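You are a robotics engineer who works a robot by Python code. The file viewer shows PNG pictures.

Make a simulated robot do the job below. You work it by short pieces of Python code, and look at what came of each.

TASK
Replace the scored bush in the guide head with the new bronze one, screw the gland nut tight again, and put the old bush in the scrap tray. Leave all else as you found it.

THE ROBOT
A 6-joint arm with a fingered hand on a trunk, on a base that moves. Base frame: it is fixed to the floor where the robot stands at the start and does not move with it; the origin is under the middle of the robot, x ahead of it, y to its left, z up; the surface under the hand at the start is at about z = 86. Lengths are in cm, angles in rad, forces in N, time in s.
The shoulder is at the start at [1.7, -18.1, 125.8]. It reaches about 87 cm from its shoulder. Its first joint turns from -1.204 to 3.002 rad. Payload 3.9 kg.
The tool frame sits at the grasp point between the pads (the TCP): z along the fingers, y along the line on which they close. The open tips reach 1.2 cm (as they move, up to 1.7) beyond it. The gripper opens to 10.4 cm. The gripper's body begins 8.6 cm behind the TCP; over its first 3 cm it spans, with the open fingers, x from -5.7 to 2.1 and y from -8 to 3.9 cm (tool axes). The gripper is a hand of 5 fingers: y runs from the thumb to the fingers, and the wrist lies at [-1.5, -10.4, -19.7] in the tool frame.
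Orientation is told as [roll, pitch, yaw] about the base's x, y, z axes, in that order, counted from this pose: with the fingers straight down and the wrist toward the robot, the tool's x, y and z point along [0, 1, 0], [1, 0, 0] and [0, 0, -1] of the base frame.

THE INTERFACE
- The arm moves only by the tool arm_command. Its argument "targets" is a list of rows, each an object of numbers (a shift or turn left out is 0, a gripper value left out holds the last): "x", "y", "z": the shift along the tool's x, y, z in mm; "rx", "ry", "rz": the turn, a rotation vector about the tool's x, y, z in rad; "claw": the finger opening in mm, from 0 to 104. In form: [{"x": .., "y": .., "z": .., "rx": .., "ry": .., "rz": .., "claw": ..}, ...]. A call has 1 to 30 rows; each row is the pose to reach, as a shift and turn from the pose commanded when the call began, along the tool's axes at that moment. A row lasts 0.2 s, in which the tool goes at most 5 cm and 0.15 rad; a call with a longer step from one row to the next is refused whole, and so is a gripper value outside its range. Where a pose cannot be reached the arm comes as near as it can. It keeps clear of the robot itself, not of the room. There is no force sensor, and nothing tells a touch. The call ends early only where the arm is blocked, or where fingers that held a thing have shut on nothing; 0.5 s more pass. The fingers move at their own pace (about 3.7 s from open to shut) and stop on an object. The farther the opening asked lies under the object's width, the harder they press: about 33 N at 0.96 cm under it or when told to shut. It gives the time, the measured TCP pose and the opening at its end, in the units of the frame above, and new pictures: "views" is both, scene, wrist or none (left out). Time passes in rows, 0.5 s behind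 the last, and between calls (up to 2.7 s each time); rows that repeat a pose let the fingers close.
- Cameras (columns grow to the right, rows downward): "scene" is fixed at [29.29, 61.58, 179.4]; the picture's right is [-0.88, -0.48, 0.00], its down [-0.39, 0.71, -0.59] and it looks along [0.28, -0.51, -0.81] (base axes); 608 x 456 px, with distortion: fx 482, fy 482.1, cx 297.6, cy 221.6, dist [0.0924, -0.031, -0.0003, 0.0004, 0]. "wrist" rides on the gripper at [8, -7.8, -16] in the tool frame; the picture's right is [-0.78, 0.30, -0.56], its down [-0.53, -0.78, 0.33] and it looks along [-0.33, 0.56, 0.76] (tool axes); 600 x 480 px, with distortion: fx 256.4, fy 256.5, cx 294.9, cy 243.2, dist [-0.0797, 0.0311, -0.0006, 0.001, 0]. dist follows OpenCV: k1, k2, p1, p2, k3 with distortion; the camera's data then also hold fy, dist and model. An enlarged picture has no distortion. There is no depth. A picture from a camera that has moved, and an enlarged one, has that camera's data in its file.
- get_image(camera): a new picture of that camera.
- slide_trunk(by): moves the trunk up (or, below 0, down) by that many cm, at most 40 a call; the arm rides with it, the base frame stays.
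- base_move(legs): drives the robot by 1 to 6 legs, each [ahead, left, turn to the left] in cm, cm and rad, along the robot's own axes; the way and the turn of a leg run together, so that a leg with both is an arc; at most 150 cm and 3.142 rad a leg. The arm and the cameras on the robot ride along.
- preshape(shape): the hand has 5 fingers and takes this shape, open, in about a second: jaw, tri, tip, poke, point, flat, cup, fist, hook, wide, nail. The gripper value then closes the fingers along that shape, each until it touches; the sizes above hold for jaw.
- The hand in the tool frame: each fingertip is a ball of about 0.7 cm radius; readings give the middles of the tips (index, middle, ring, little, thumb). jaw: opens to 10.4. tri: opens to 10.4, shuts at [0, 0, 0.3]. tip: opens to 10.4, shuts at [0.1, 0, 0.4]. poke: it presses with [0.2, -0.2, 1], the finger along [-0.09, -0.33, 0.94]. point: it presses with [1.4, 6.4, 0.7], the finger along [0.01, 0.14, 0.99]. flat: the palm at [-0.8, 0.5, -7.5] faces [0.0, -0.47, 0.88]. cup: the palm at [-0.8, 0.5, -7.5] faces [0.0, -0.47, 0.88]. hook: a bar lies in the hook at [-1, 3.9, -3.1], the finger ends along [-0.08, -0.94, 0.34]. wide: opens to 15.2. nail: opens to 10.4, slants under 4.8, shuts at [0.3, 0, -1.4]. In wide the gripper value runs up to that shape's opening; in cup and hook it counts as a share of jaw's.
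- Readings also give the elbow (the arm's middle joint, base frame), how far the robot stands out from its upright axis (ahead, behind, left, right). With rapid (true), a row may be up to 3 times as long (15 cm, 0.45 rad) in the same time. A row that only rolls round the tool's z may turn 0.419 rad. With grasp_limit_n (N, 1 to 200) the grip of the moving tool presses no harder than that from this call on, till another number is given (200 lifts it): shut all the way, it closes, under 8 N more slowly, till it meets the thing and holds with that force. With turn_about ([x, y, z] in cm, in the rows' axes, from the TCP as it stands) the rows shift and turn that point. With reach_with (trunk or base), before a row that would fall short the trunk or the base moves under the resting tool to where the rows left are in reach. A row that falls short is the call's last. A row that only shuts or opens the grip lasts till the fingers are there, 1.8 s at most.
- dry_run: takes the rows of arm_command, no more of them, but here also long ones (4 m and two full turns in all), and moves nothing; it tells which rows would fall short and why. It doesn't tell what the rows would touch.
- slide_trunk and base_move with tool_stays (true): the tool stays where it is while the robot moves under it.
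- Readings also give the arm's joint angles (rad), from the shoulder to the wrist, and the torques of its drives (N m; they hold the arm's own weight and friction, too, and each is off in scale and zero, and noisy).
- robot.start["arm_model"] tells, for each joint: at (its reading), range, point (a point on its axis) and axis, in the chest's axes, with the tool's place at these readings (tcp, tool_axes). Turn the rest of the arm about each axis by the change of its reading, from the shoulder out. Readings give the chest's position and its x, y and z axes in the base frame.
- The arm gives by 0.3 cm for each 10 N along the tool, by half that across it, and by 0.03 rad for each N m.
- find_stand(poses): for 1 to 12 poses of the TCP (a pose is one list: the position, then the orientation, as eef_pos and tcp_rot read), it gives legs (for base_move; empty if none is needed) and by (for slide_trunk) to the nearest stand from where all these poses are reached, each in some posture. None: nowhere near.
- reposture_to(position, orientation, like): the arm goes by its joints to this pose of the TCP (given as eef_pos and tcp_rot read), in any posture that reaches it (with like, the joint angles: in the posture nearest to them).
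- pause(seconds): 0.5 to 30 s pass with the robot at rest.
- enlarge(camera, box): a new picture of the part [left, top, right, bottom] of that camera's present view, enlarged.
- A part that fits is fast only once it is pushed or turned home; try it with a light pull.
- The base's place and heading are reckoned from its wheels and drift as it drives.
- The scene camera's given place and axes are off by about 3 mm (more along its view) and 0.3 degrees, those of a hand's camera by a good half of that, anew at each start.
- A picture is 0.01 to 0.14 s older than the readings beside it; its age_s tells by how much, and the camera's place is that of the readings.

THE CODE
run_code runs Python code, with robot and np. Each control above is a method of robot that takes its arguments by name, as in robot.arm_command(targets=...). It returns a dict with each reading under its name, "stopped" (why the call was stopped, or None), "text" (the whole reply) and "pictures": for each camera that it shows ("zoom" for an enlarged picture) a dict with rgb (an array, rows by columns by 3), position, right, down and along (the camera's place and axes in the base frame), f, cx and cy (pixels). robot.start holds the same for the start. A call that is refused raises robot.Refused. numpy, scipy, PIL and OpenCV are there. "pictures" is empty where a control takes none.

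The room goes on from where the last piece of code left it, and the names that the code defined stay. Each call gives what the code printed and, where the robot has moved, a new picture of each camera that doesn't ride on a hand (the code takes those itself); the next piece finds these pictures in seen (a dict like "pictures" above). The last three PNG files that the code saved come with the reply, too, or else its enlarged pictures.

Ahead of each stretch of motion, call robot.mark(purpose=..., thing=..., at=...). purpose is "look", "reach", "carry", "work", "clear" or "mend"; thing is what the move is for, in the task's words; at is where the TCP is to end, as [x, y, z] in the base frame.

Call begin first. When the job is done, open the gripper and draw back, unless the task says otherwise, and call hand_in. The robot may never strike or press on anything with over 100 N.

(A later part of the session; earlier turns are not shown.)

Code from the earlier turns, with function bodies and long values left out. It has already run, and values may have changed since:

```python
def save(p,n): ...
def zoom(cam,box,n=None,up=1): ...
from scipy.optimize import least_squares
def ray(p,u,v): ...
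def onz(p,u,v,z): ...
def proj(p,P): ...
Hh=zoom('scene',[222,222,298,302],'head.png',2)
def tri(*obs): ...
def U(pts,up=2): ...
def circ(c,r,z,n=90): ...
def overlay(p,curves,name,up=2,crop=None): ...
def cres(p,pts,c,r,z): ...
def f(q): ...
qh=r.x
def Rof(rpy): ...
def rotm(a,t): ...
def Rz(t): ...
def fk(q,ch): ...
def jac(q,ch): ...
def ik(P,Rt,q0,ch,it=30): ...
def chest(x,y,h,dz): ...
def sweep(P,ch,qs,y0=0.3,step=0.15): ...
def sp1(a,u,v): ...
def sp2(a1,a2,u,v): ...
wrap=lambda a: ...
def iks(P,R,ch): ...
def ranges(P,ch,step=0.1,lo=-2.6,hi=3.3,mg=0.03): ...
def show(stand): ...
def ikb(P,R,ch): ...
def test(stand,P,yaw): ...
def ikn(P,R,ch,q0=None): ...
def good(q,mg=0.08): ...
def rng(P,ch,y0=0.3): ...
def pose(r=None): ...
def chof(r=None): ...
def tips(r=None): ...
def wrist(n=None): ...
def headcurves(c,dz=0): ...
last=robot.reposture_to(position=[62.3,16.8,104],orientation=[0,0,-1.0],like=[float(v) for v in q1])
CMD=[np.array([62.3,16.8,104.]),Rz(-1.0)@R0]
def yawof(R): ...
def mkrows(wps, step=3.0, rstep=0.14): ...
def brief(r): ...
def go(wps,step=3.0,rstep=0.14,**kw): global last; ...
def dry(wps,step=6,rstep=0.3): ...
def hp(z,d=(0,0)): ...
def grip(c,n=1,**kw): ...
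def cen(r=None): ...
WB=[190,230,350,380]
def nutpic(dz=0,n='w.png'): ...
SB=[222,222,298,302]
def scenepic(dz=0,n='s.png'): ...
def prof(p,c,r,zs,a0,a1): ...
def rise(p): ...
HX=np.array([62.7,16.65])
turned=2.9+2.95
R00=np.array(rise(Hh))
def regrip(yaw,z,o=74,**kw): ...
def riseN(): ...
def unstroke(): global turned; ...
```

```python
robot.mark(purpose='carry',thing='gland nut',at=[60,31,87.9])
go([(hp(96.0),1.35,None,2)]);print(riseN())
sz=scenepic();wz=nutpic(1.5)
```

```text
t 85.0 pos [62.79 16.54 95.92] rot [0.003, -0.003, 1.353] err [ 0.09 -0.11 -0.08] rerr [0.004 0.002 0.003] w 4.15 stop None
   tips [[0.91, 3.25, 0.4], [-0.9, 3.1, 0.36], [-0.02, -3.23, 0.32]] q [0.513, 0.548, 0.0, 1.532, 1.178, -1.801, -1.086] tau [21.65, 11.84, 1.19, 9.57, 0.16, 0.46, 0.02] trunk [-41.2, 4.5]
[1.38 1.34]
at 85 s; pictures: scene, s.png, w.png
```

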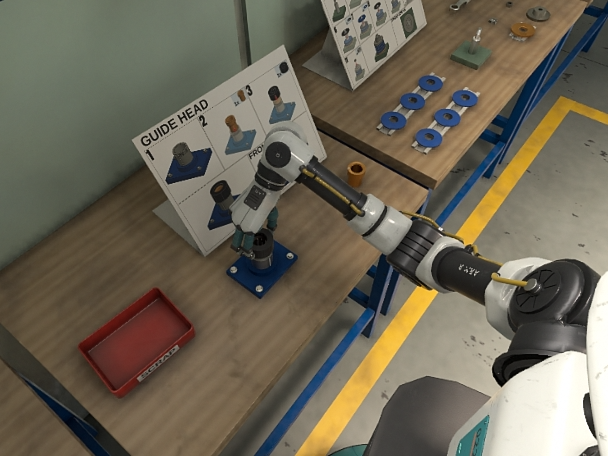

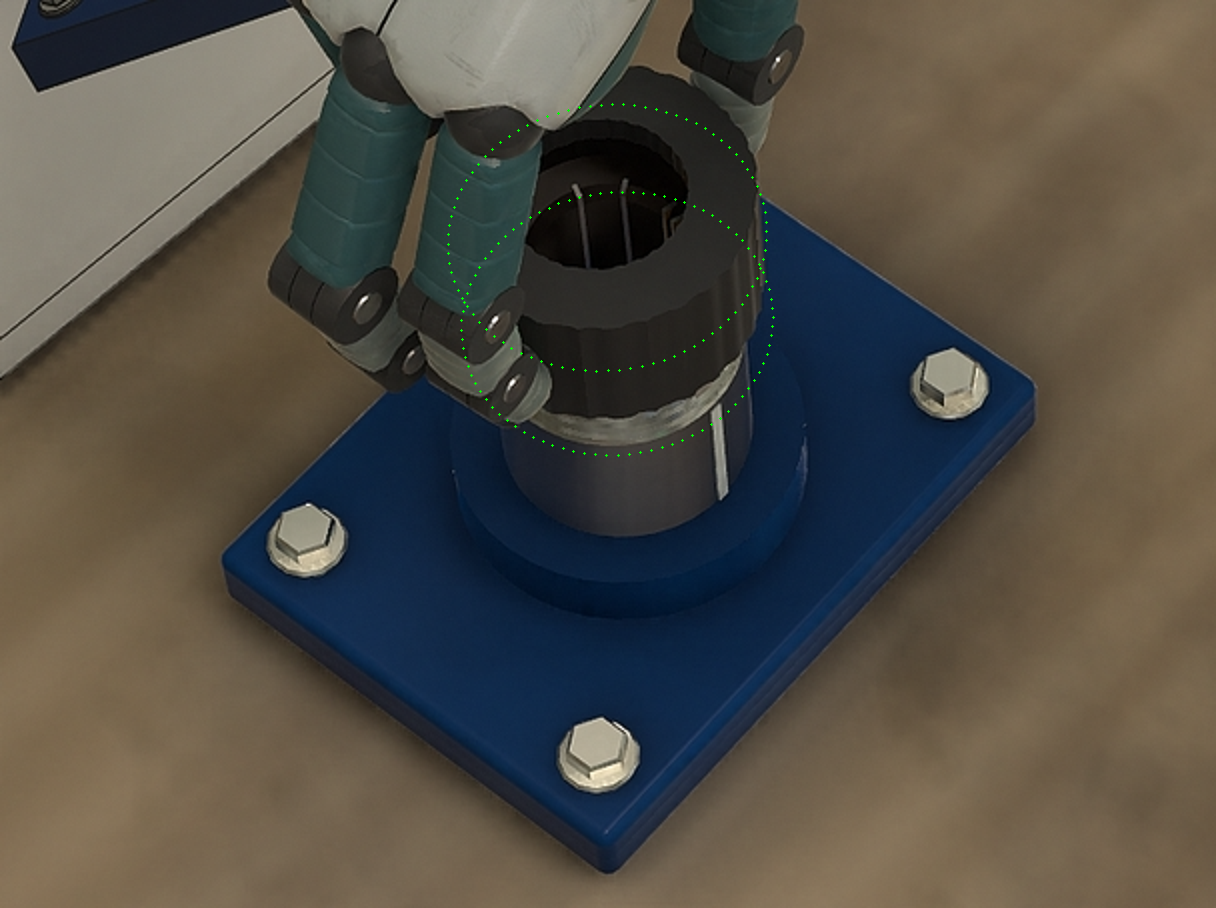

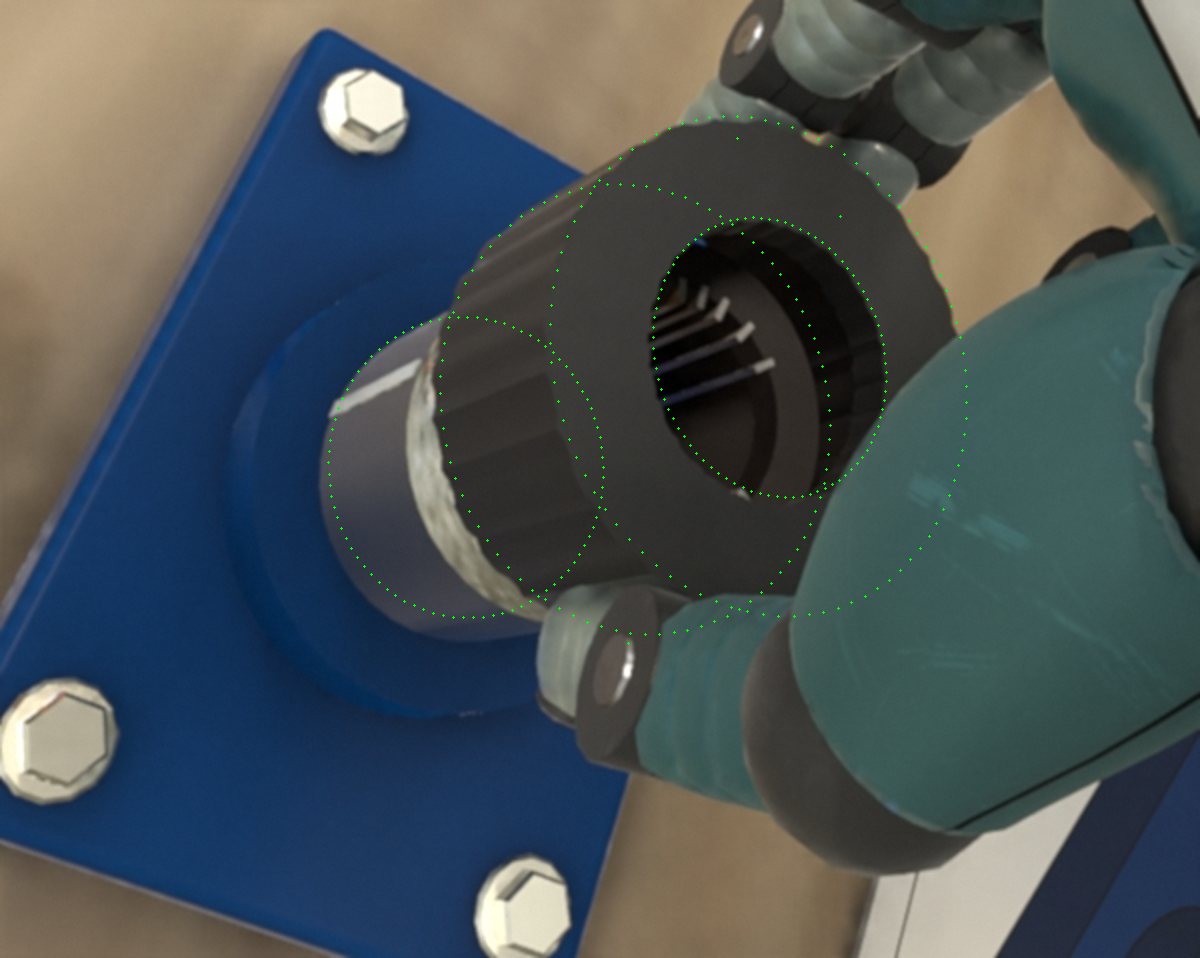

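```python
NUTP=np.array([57.5,32,87.8])
path=[(hp(98.4),1.25,None,3),([61.5,20.5,99],1.15,None,2),([58.5,29,95.5],0.95,None,3),(NUTP+[0,0,3],0.85,None,2),(NUTP+[0,0,0.8],0.85,None,2),(NUTP,0.85,None,3)]
t=robot.dry_run(targets=mkrows(path)[0])['text'];print(t)
if t.startswith('every row'):
    robot.mark(purpose='carry',thing='gland nut',at=list(NUTP))
    go(path);cen()
    wzn=zoom('wrist',WB);overlay(wzn,[circ(NUTP,2.9,85.8),circ(NUTP,2.9,88.7)],'w.png')
    s_old=zoom('scene',SB,'s.png',2)
```

```text
every row is in reach
fingertips at the last pose, as now bent (base frame): [[58.9, 35.0, 87.4], [60.2, 33.7, 87.4], [59.1, 30.1, 94.4], [60.0, 29.2, 94.9], [55.4, 29.6, 87.5]]
t 88.4 pos [57.32 31.93 87.79] rot [0.0, 0.002, 0.85] err [-0.18 -0.07 -0.01] rerr [-0.002  0.001 -0.   ] w 4.09 stop None
   tips [[0.82, 3.24, 0.45], [-0.76, 3.08, 0.4], [0.0, -3.32, 0.25]] q [0.138, 0.051, 0.0, 1.922, 0.487, -1.559, -0.667] tau [14.8, 2.55, 1.47, 10.91, -0.09, 1.14, -0.02] trunk [-41.2, 4.5]
   grip centre tool [ 0.353 -0.033] r 3.306 world [57.032 32.138 87.423]
at 88 s; pictures: scene, w.png, s.png
```

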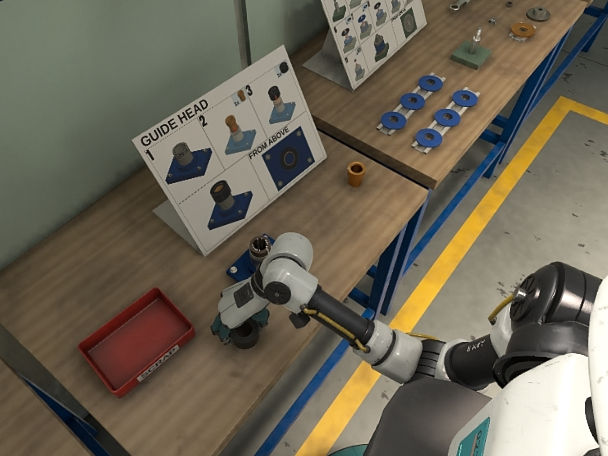

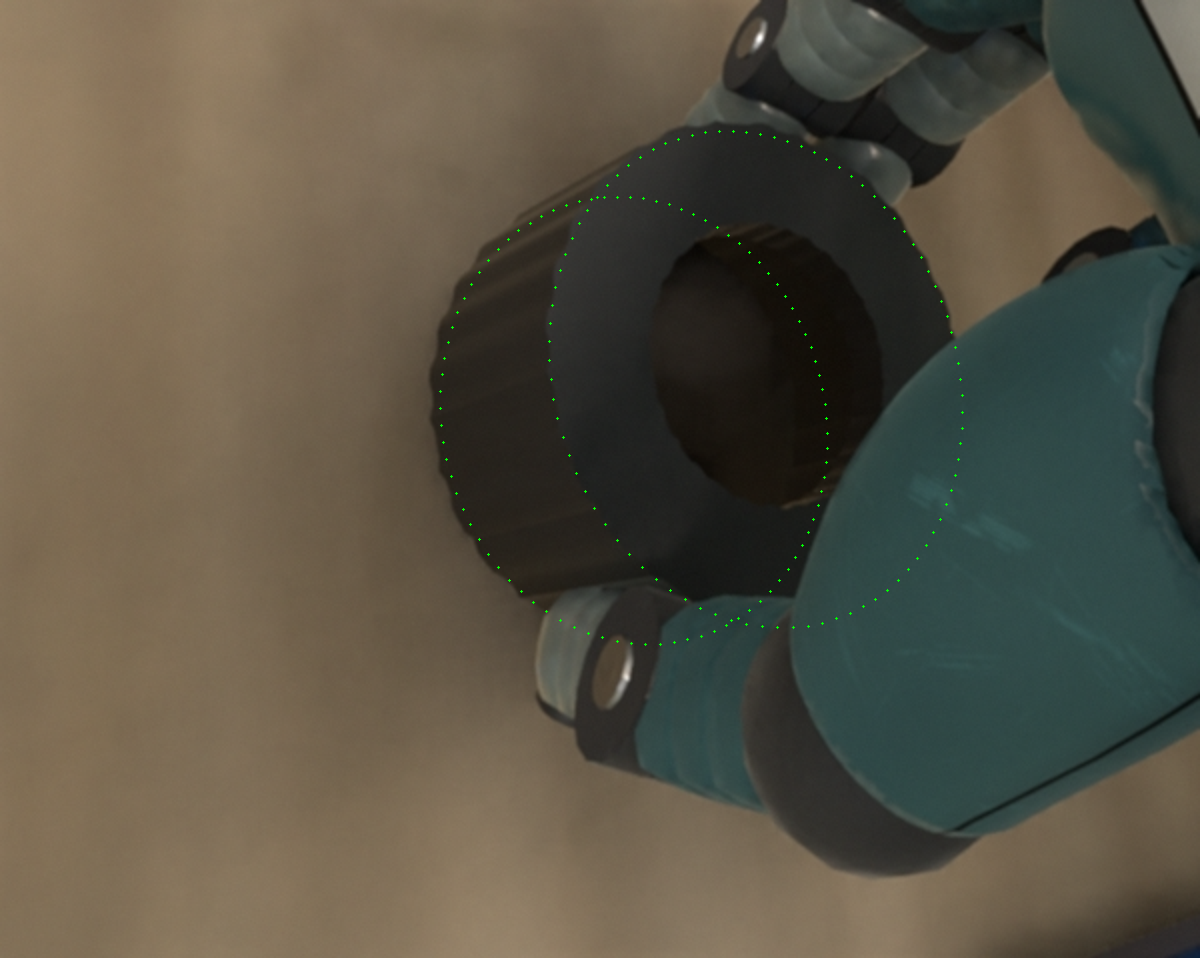

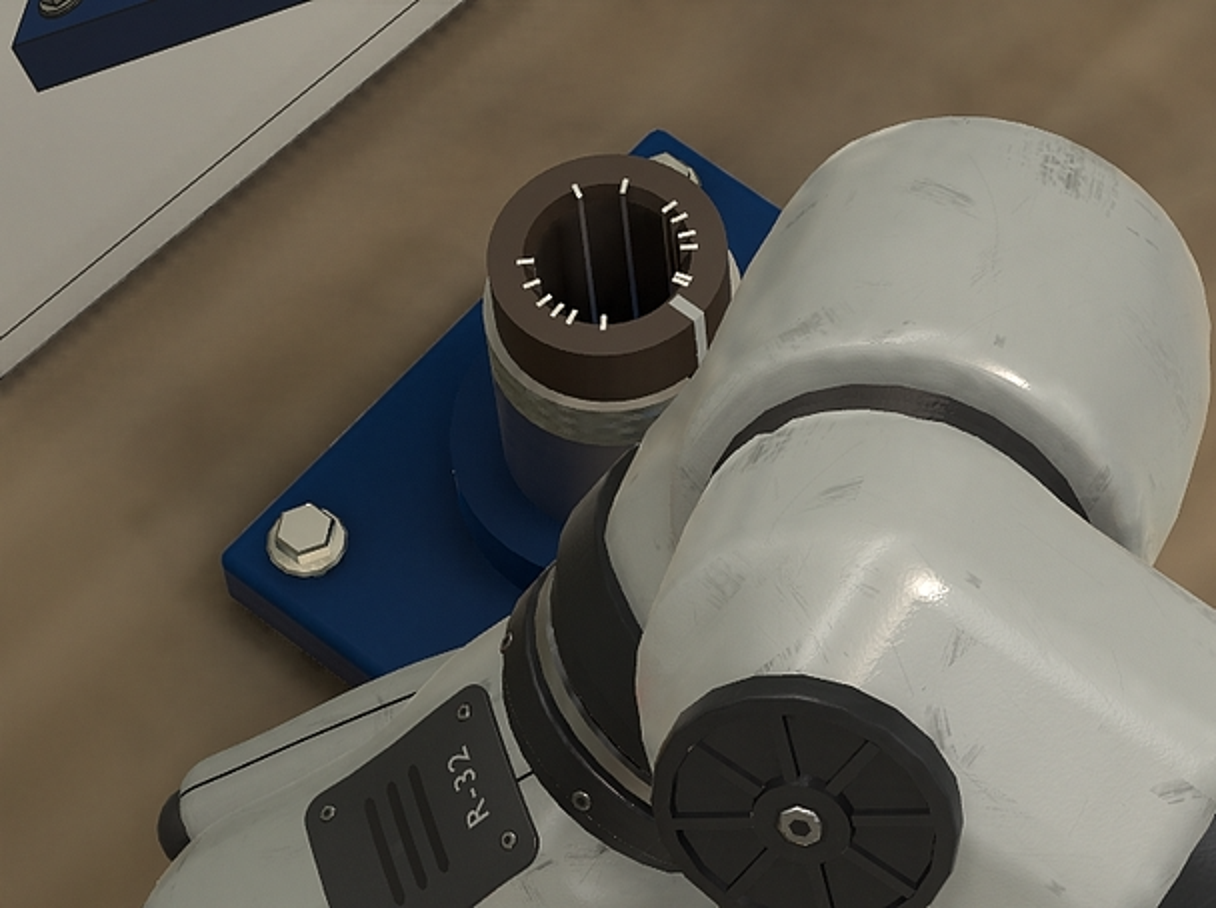

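```python
ot=U([(486,255),(610,154),(729,255),(606,355),(697,318),(520,325)]);ob=U([(606,401),(540,380),(680,380)]);ht=U([(606,412),(540,394),(670,399),(484,305)])
def f(q): return cres(s_old,ot,q[:2],q[2],q[3])+cres(s_old,ob,q[:2],q[2],q[4])+cres(s_old,ht,q[:2],q[5],q[4])+list(q[:2]-qh[:2])
r=least_squares(f,[*qh[:2],2.2,95,93.5,2.4]);qo=r.x;print(qo,np.abs(r.fun).max())
m=onz(s_old,*U((686,307)),qo[3]);print('mark',np.degrees(np.arctan2(*(m[:2]-qo[:2])[::-1])))
robot.mark(purpose='clear',thing='gland nut',at=list(NUTP+[0,0,4]))
grip(74,1)
wzn2=zoom('wrist',WB);overlay(wzn2,[circ(NUTP,2.9,85.8),circ(NUTP,2.9,88.7)],'w0.png')
robot.mark(purpose='reach',thing='scored bush',at=list(hp(94.7)))
go([(NUTP+[0,0,4],0.85,None,2),([58.5,29,96.5],0.92,None,2),([61.5,20.5,99],1.05,64,3),(hp(98),1.1,64,2),(hp(94.75),1.1,64,3)])
wo=zoom('wrist',WB);overlay(wo,[circ(HX,2.2,qo[3]-0.19),circ(HX,2.2,qo[4]-0.19),tips()],'w.png')
so=zoom('scene',SB,'s.png',2)
```

```text
[62.521 16.947  2.2   95.063 93.486  2.428] 0.045247239908235315
mark 169.75233883523805
t 89.8 pos [57.58 32.02 87.82] rot [0.0, 0.002, 0.85] err [0.08 0.02 0.02] rerr [-0.002  0.001 -0.   ] w 7.42 stop None
   tips [[0.83, 4.63, 0.41], [-0.77, 4.47, 0.39], [-0.01, -4.58, 0.29]] q [0.138, 0.052, 0.0, 1.922, 0.487, -1.559, -0.665] tau [13.96, 2.41, 1.32, 9.65, -0.17, 0.79, -0.02] trunk [-41.2, 4.5]
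t 92.7 pos [62.6  16.69 94.65] rot [0.0, 0.002, 1.1] err [-0.1   0.04 -0.1 ] rerr [-0.002  0.001  0.   ] w 6.32 stop None
   tips [[0.8, 3.87, 0.42], [-0.8, 3.9, 0.45], [0.01, -3.87, 0.3]] q [0.396, 0.574, 0.0, 1.648, 1.117, -1.628, -0.853] tau [18.34, 11.08, 1.28, 8.19, -0.18, 0.47, -0.09] trunk [-41.2, 4.5]
at 93 s; pictures: scene, w0.png, w.png, s.png
```

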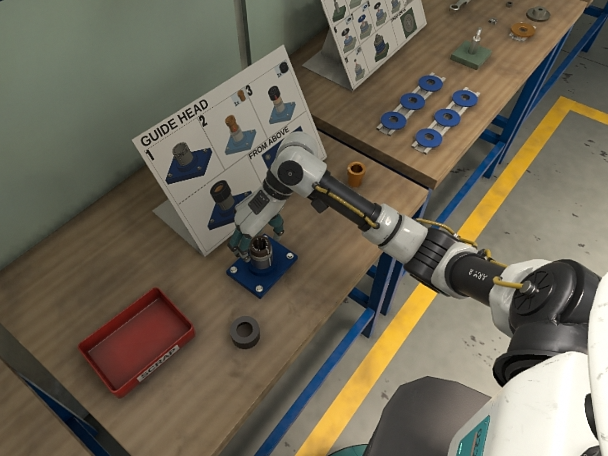

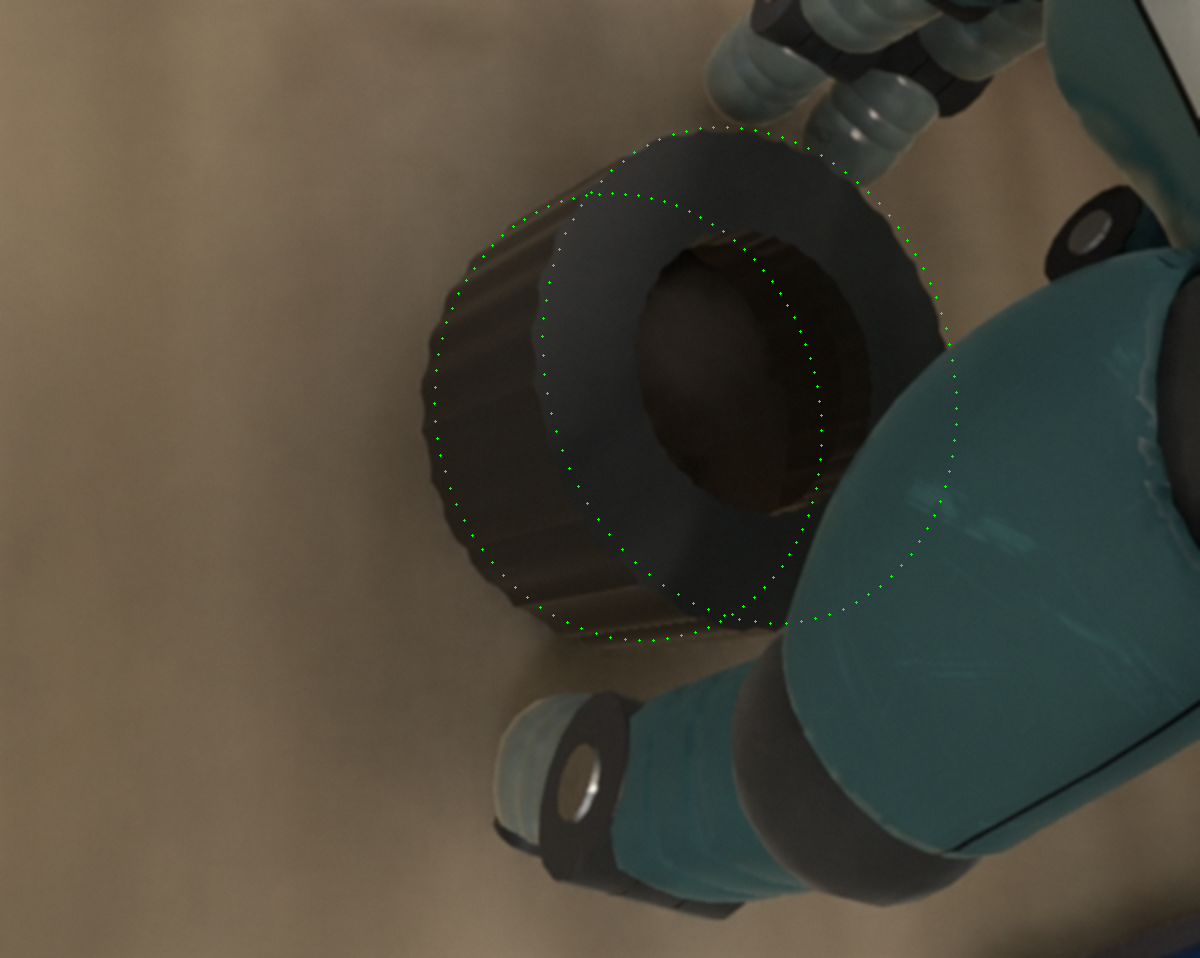

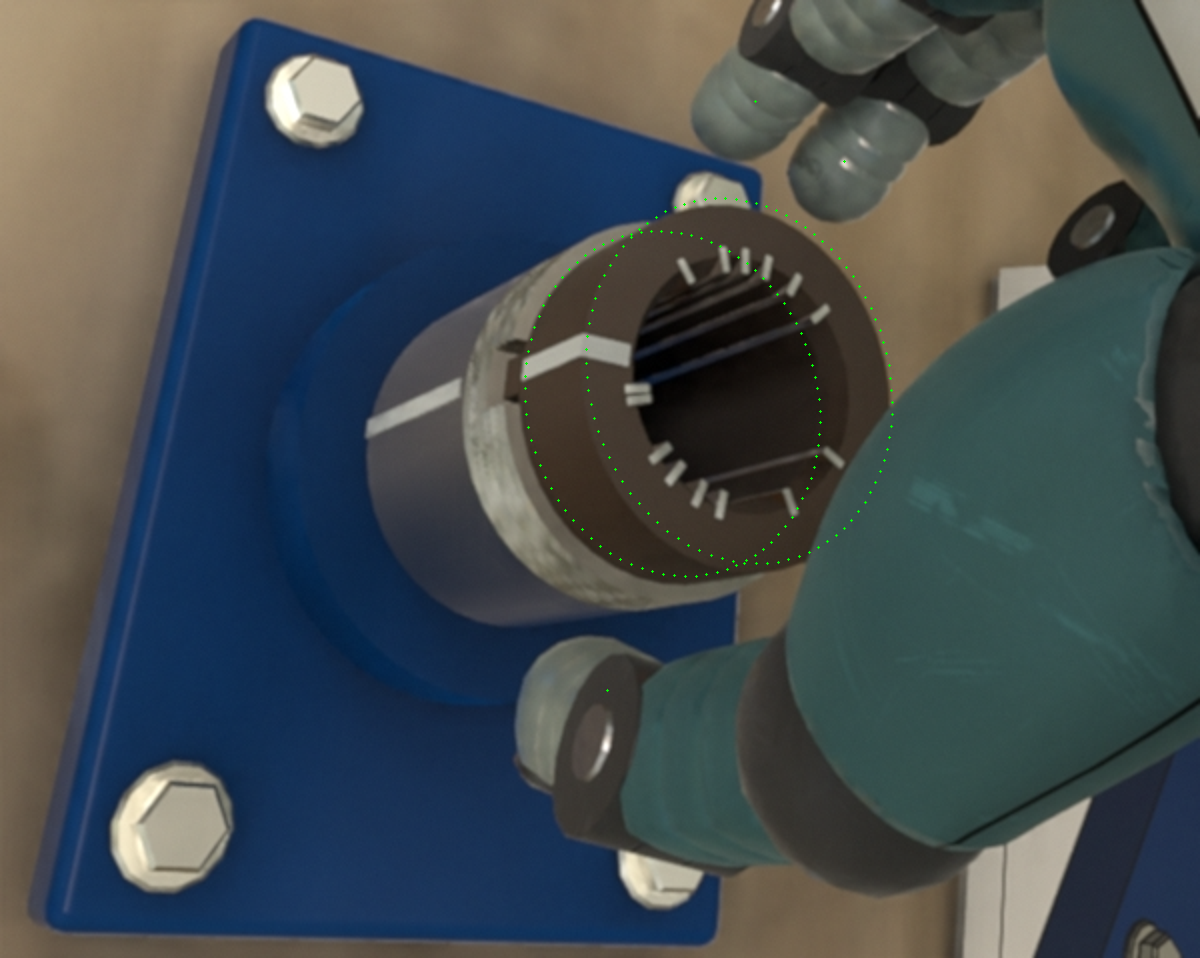

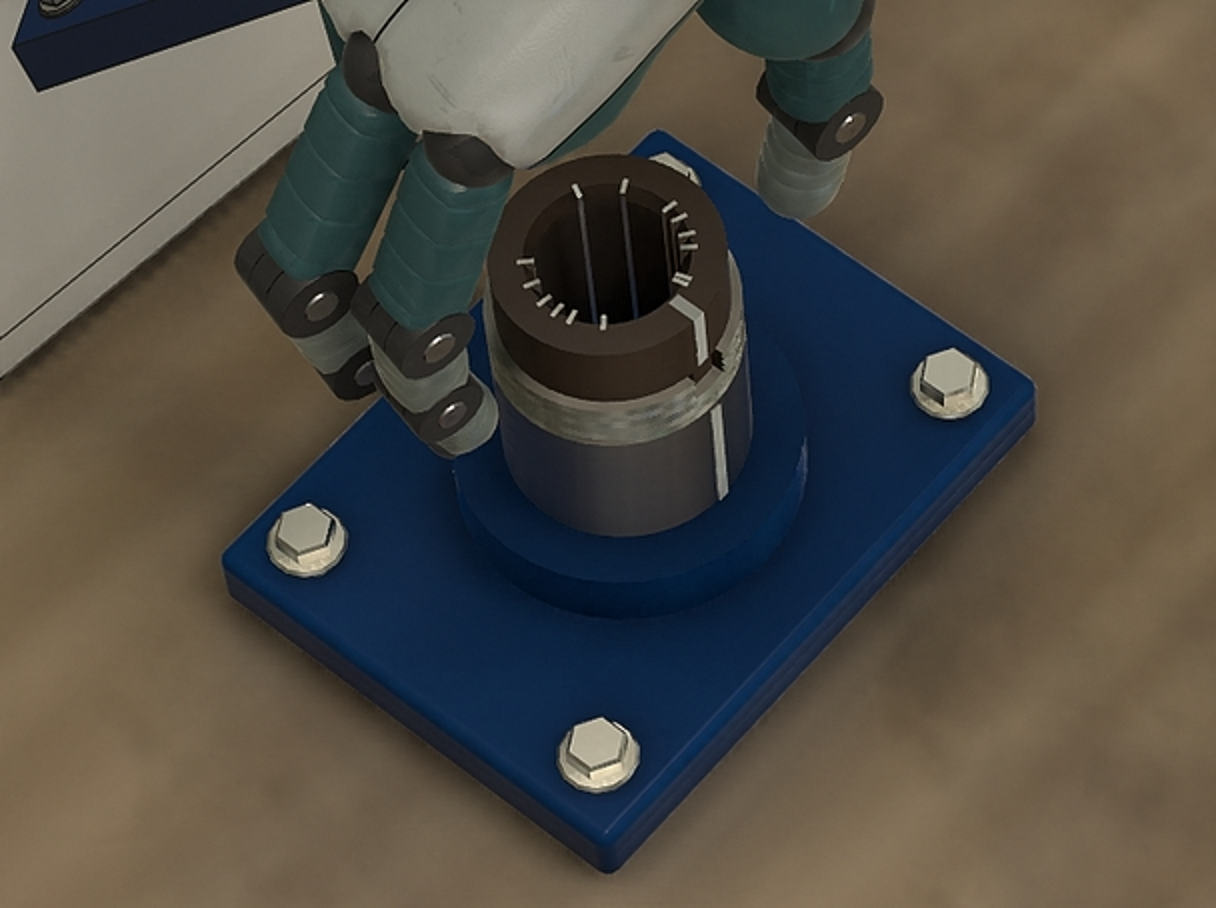

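```python
robot.mark(purpose='work',thing='scored bush',at=list(hp(99.8)))
grip(0,1);cen();r_og=last
wog=zoom('wrist',WB,'w0.png',2)
go([(hp(96.5),1.1,None,5)]);cen()
wo2=zoom('wrist',WB,'w.png',2);so2=zoom('scene',SB,'s.png',2)
```

```text
t 94.7 pos [62.64 16.67 94.67] rot [0.0, 0.004, 1.1] err [-0.06  0.02 -0.08] rerr [-0.004  0.002  0.   ] w 3.1 stop None
   tips [[0.99, 2.4, 0.33], [-0.78, 2.53, 0.37], [0.07, -2.57, 0.23]] q [0.398, 0.574, 0.0, 1.648, 1.115, -1.63, -0.853] tau [18.39, 10.93, 1.55, 9.18, -0.15, 0.57, 0.01] trunk [-41.2, 4.5]
   grip centre tool [-0.074  0.027] r 2.601 world [62.718 16.659 94.36 ]
t 96.1 pos [62.65 16.79 96.54] rot [0.0, 0.004, 1.1] err [-0.05  0.14  0.04] rerr [-0.004  0.002  0.   ] w 3.07 stop None
   tips [[0.99, 2.4, 0.33], [-0.88, 2.47, 0.36], [0.0, -2.42, 0.32]] q [0.415, 0.592, 0.0, 1.677, 1.134, -1.655, -0.817] tau [19.83, 12.11, 1.49, 9.13, -0.06, 0.75, 0.07] trunk [-41.2, 4.5]
   grip centre tool [-0.032  0.098] r 2.519 world [62.723 16.862 96.203]
at 96 s; pictures: scene, w0.png, w.png, s.png
```

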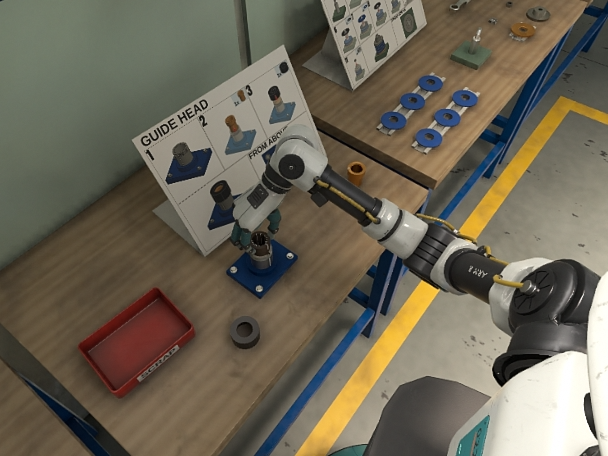

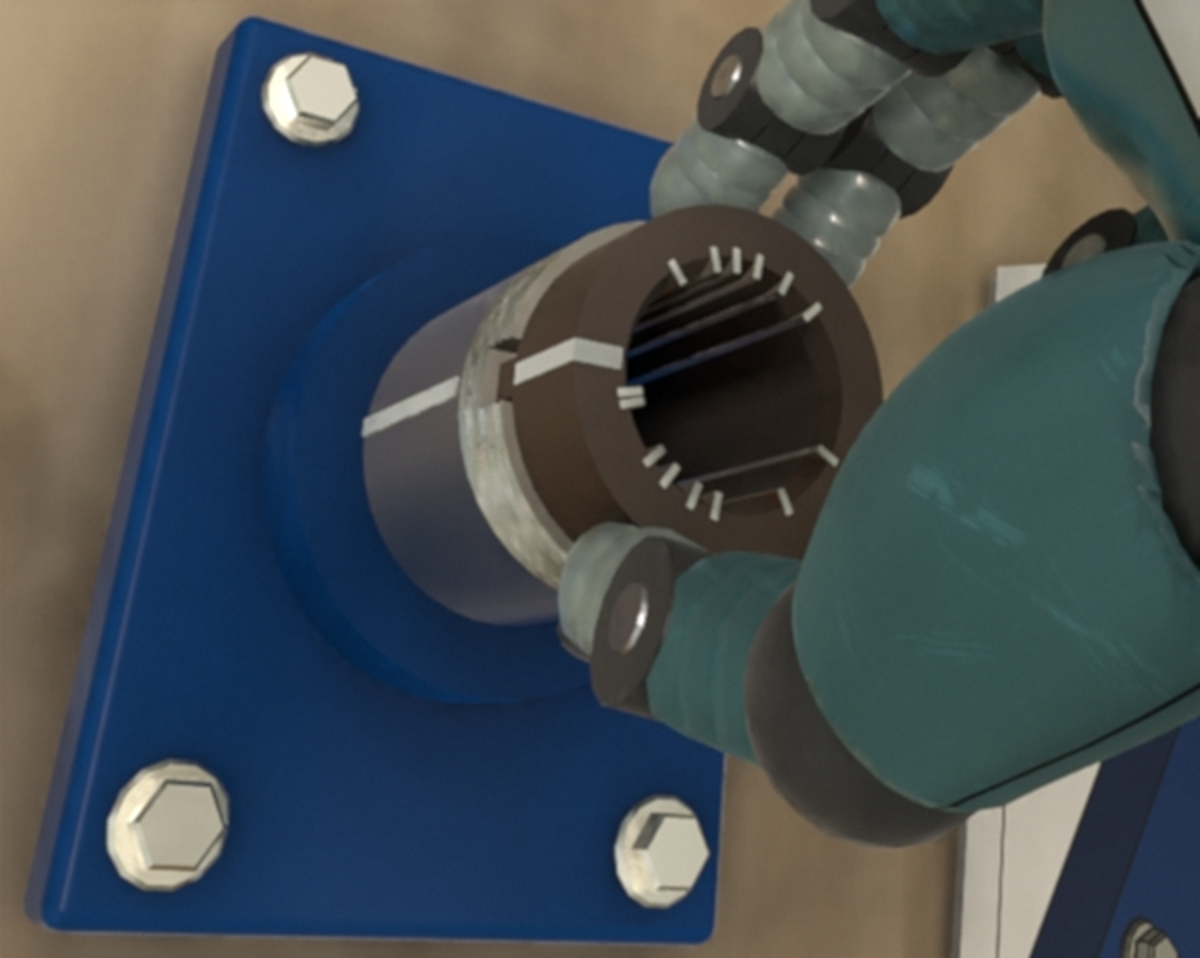

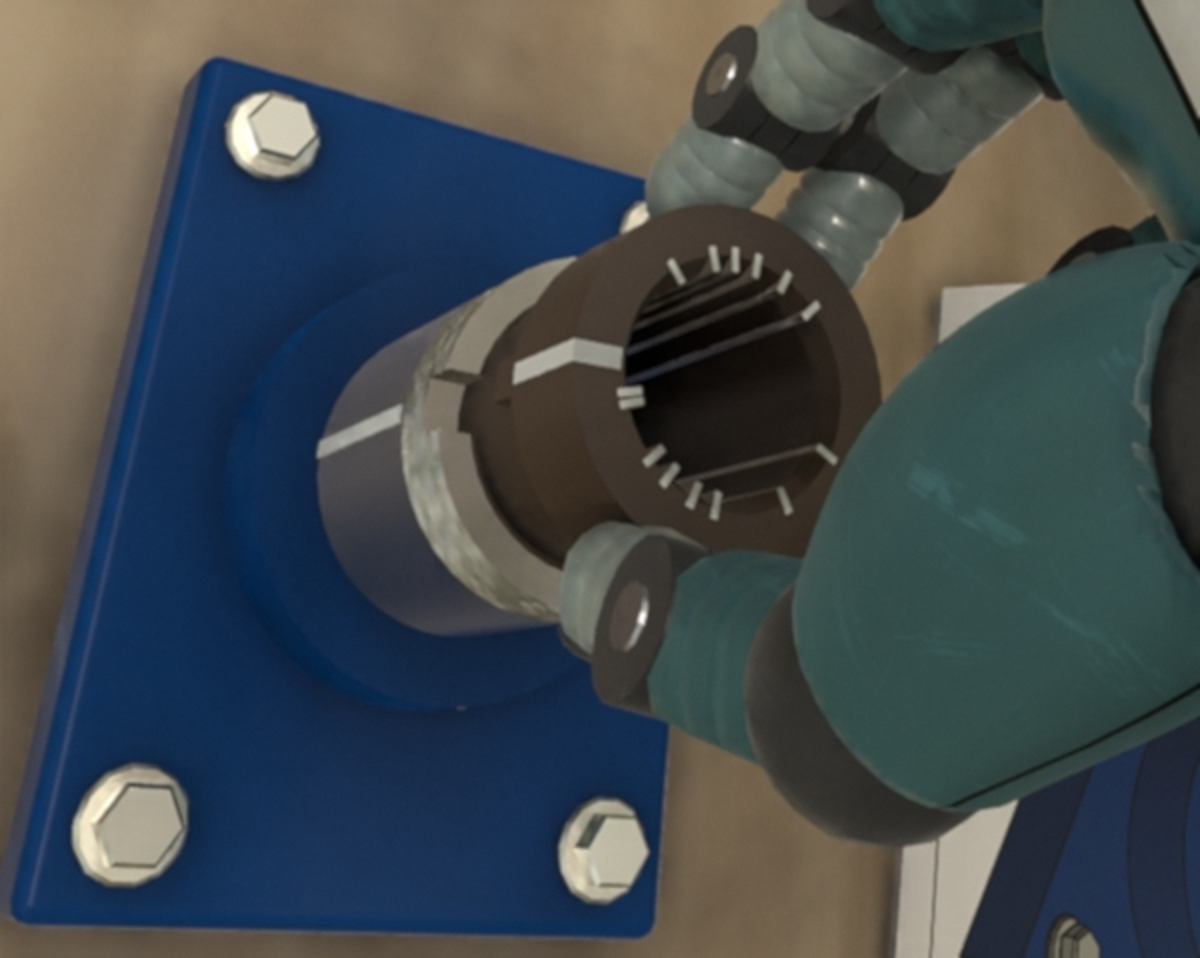

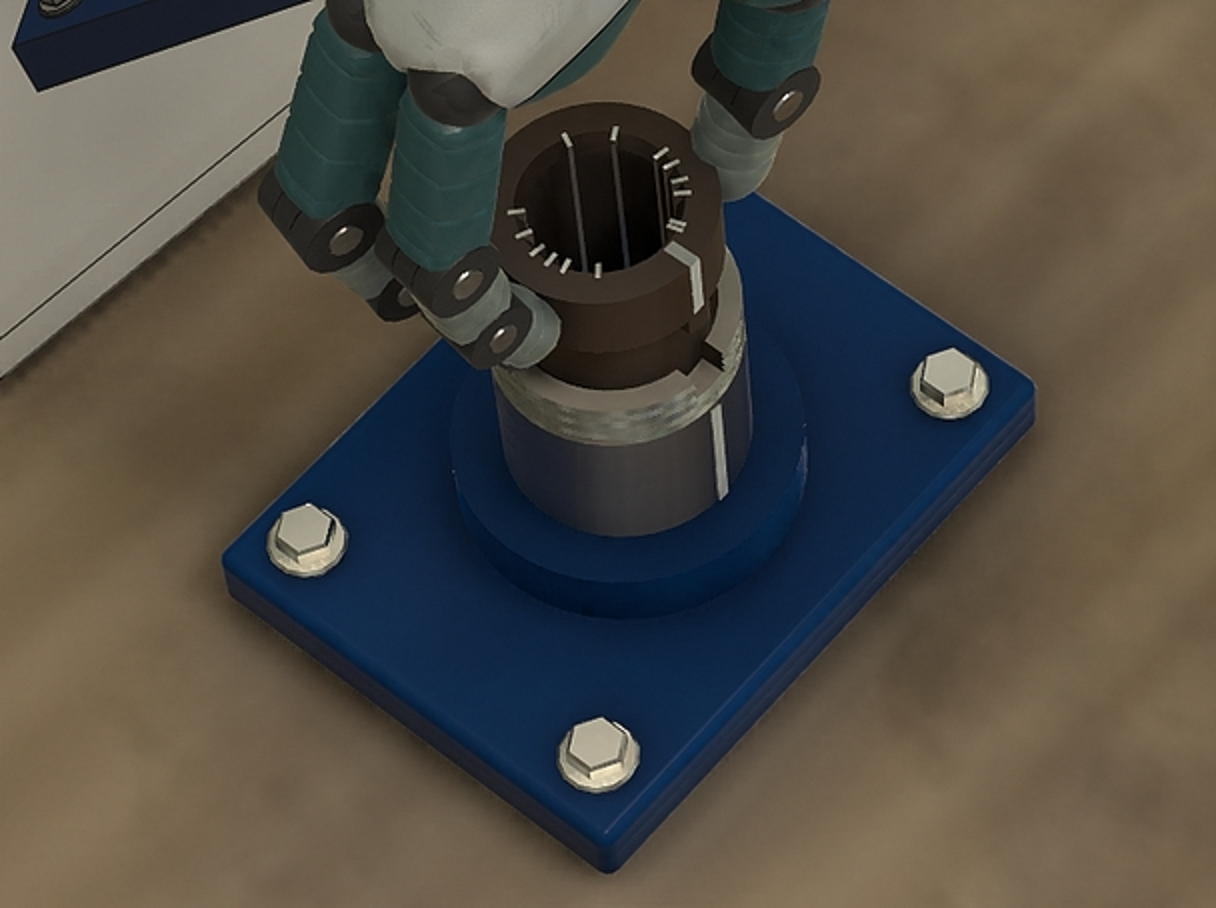

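```python
OLDP=np.array([67.5,29.5,90.8])
path=[(hp(99.3),1.1,None,4),([63.5,19,99.8],1.05,None,1),([66.8,27.5,97.5],0.9,None,3),(OLDP+[0,0,3],0.85,None,2),(OLDP+[0,0,0.7],0.85,None,2),(OLDP,0.85,None,3)]
t=robot.dry_run(targets=mkrows(path)[0])['text'];print(t)
if t.startswith('every row'):
    robot.mark(purpose='carry',thing='scored bush',at=list(OLDP))
    go(path);cen()
    wz=zoom('wrist',WB,'w.png',2)
    s_e=zoom('scene',[180,225,310,355],'s.png',2)
```

```text
every row is in reach
fingertips at the last pose, as now bent (base frame): [[68.3, 32.0, 90.4], [69.8, 30.8, 90.4], [69.1, 27.5, 97.3], [69.9, 26.6, 97.9], [65.9, 27.6, 90.5]]
t 99.3 pos [67.48 29.5  90.87] rot [0.004, -0.001, 0.852] err [-0.02  0.    0.07] rerr [0.003 0.002 0.002] w 3.01 stop None
   tips [[0.99, 2.4, 0.33], [-0.88, 2.47, 0.36], [0.13, -2.64, 0.3]] q [0.456, 0.124, 0.0, 1.571, 0.567, -1.536, -0.695] tau [20.62, 3.29, 0.99, 9.6, -0.31, 0.97, -0.04] trunk [-41.2, 4.5]
   grip centre tool [-0.037 -0.018] r 2.627 world [67.495 29.463 90.54 ]
at 99 s; pictures: scene, w.png, s.png
```

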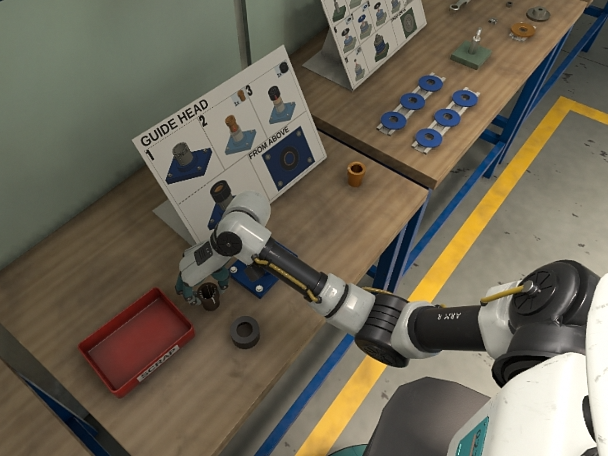

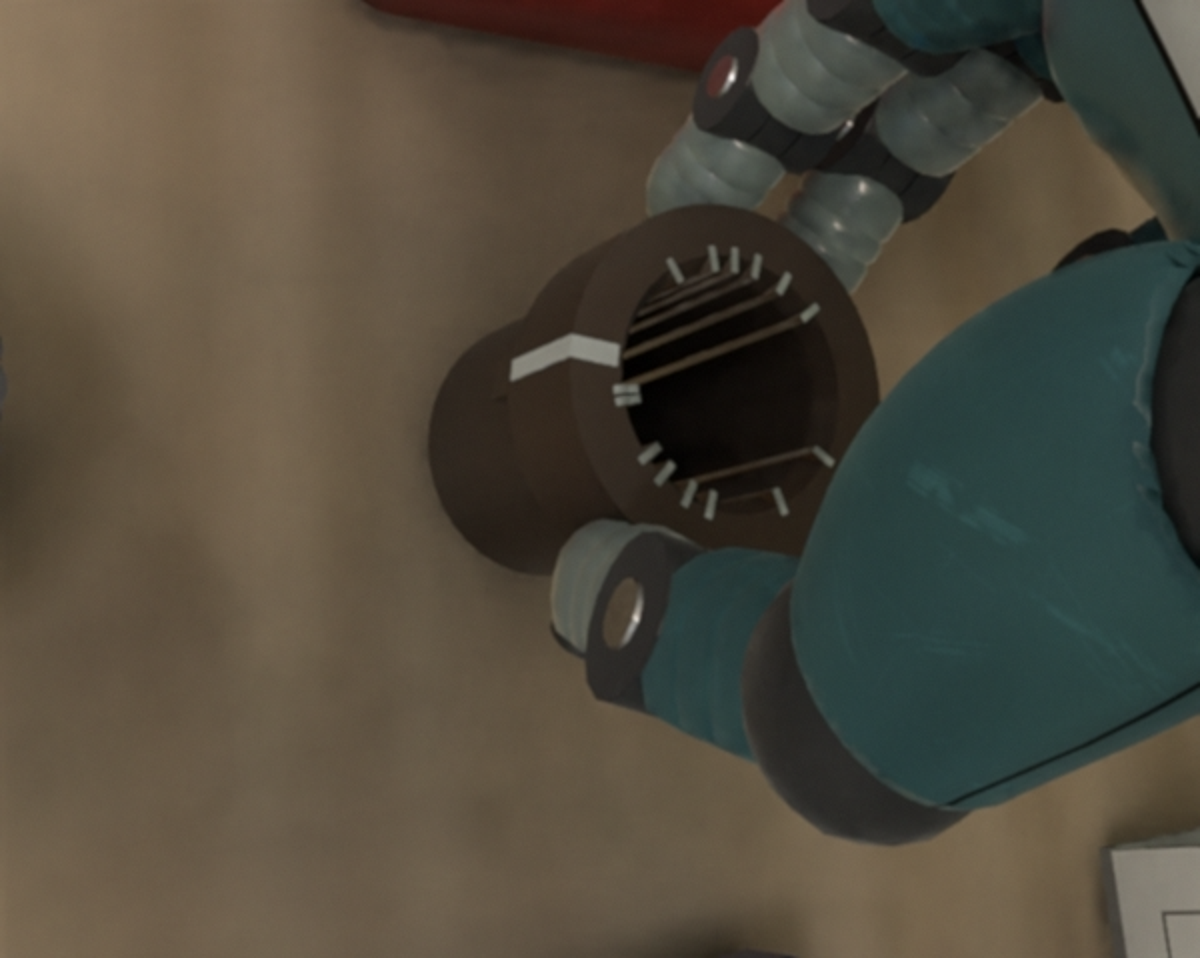

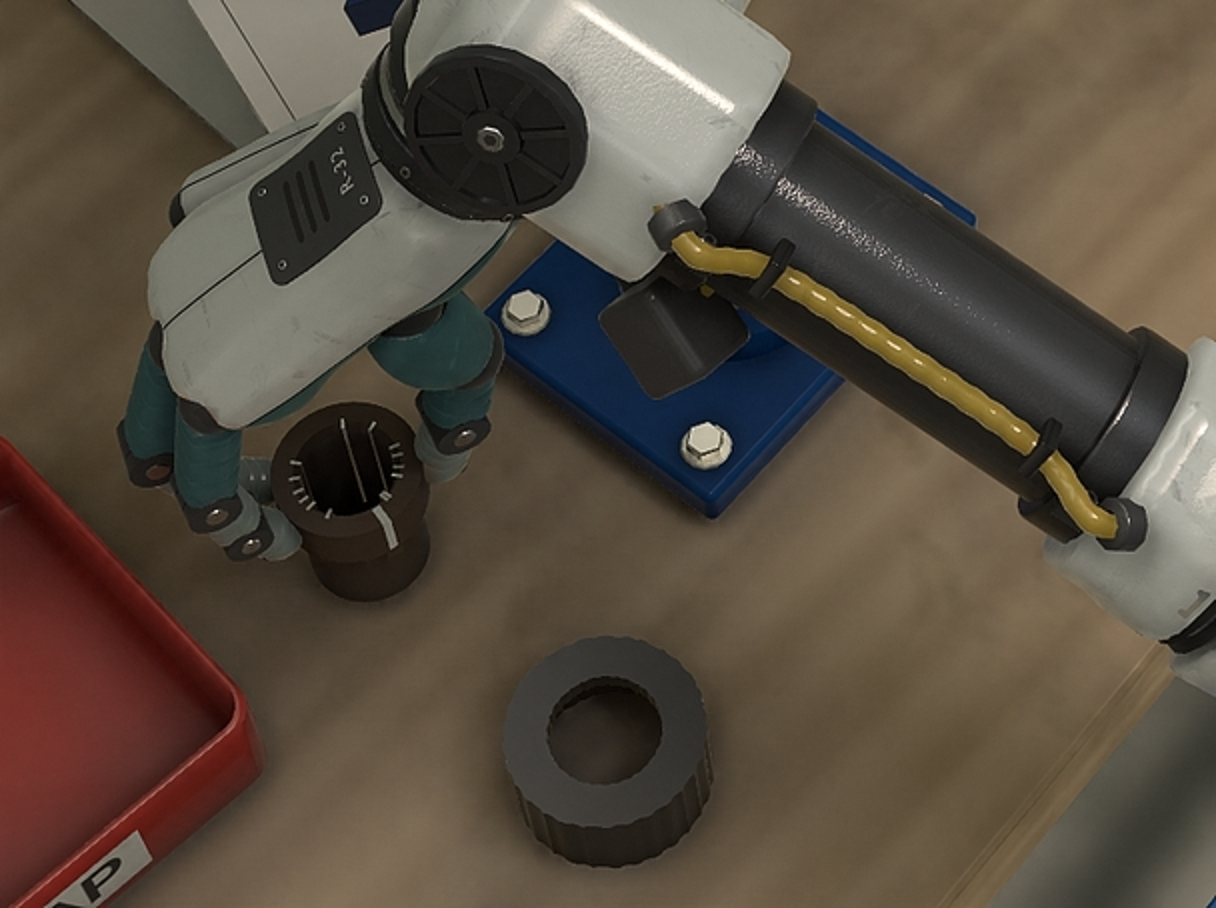

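```python
NB=np.array([55.0,-15.8,90.8])
path=[(OLDP+[0,0,3],0.85,None,2),([66,25.5,98],0.55,None,3),([62,13,99],-0.1,None,5),([58,-3,98.5],-0.8,None,5),([55.4,-14,96.5],-1.3,None,4),(NB+[0,0,3],-1.4,None,2)]
t=robot.dry_run(targets=mkrows(path)[0])['text'];print(t)
q=np.array(last['joint angles'])
for p,R in mkrows(path)[1][::2]:
    q,e=ik(p,R,q,chof());print(q,round(e,2))
if t.startswith('every row'):
    robot.mark(purpose='clear',thing='scored bush',at=list(OLDP+[0,0,3]))
    grip(64,1)
    robot.mark(purpose='reach',thing='new bronze bush',at=list(NB))
    go(path)
    wn=zoom('wrist',WB);overlay(wn,[circ(NB,2.2,90.95),circ(NB,2.2,89.37),circ(NB,1.75,85.8)],'w.png')
    s_h=zoom('scene',SB,'s.png',2)
```

```text
every row is in reach
fingertips at the last pose, as now bent (base frame): [[56.4, -18.0, 93.4], [54.5, -18.4, 93.4], [52.5, -15.8, 100.4], [51.3, -15.8, 100.9], [54.7, -13.2, 93.5]]
[ 0.466  0.133  0.     1.592  0.576 -1.562 -0.678] 0.0
[ 0.455  0.162  0.     1.696  0.556 -1.605 -0.546] 0.0
[ 0.419  0.215  0.     1.825  0.5   -1.626 -0.329] 0.0
[ 0.327  0.334  0.     1.918  0.455 -1.573 -0.07 ] 0.01
[ 0.244  0.46   0.     1.975  0.403 -1.533  0.202] 0.01
[ 0.158  0.614  0.     1.988  0.37  -1.493  0.498] 0.01
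[ 0.073  0.782  0.     1.949  0.363 -1.456  0.806] 0.0
[ 0.014  0.921  0.     1.868  0.375 -1.449  1.081] 0.0
[ 0.021  0.957  0.     1.737  0.356 -1.468  1.245] 0.0
[ 0.094  0.944  0.     1.554  0.315 -1.499  1.345] 0.0
[ 0.149  0.874  0.     1.42   0.234 -1.472  1.362] 0.0
t 100.8 pos [67.37 29.54 90.79] rot [0.004, 0.001, 0.852] err [-0.13  0.04 -0.01] rerr [0.002 0.004 0.002] w 6.41 stop None
   tips [[0.8, 3.88, 0.39], [-0.87, 3.85, 0.4], [-0.02, -4.0, 0.31]] q [0.452, 0.124, 0.0, 1.573, 0.567, -1.534, -0.695] tau [20.86, 3.49, 1.15, 10.39, -0.16, 0.77, 0.04] trunk [-41.2, 4.5]
t 105.5 pos [ 54.89 -15.69  93.74] rot [0.002, 0.002, -1.399] err [-0.11  0.11 -0.06] rerr [ 0.002 -0.002  0.001] w 6.41 stop None
   tips [[0.8, 3.88, 0.39], [-0.87, 3.85, 0.4], [-0.02, -4.0, 0.31]] q [0.136, 0.88, 0.0, 1.45, 0.236, -1.489, 1.375] tau [12.14, 20.51, 1.21, 6.89, -1.09, 0.29, 0.08] trunk [-41.2, 4.5]
at 105 s; pictures: scene, w.png, s.png
```

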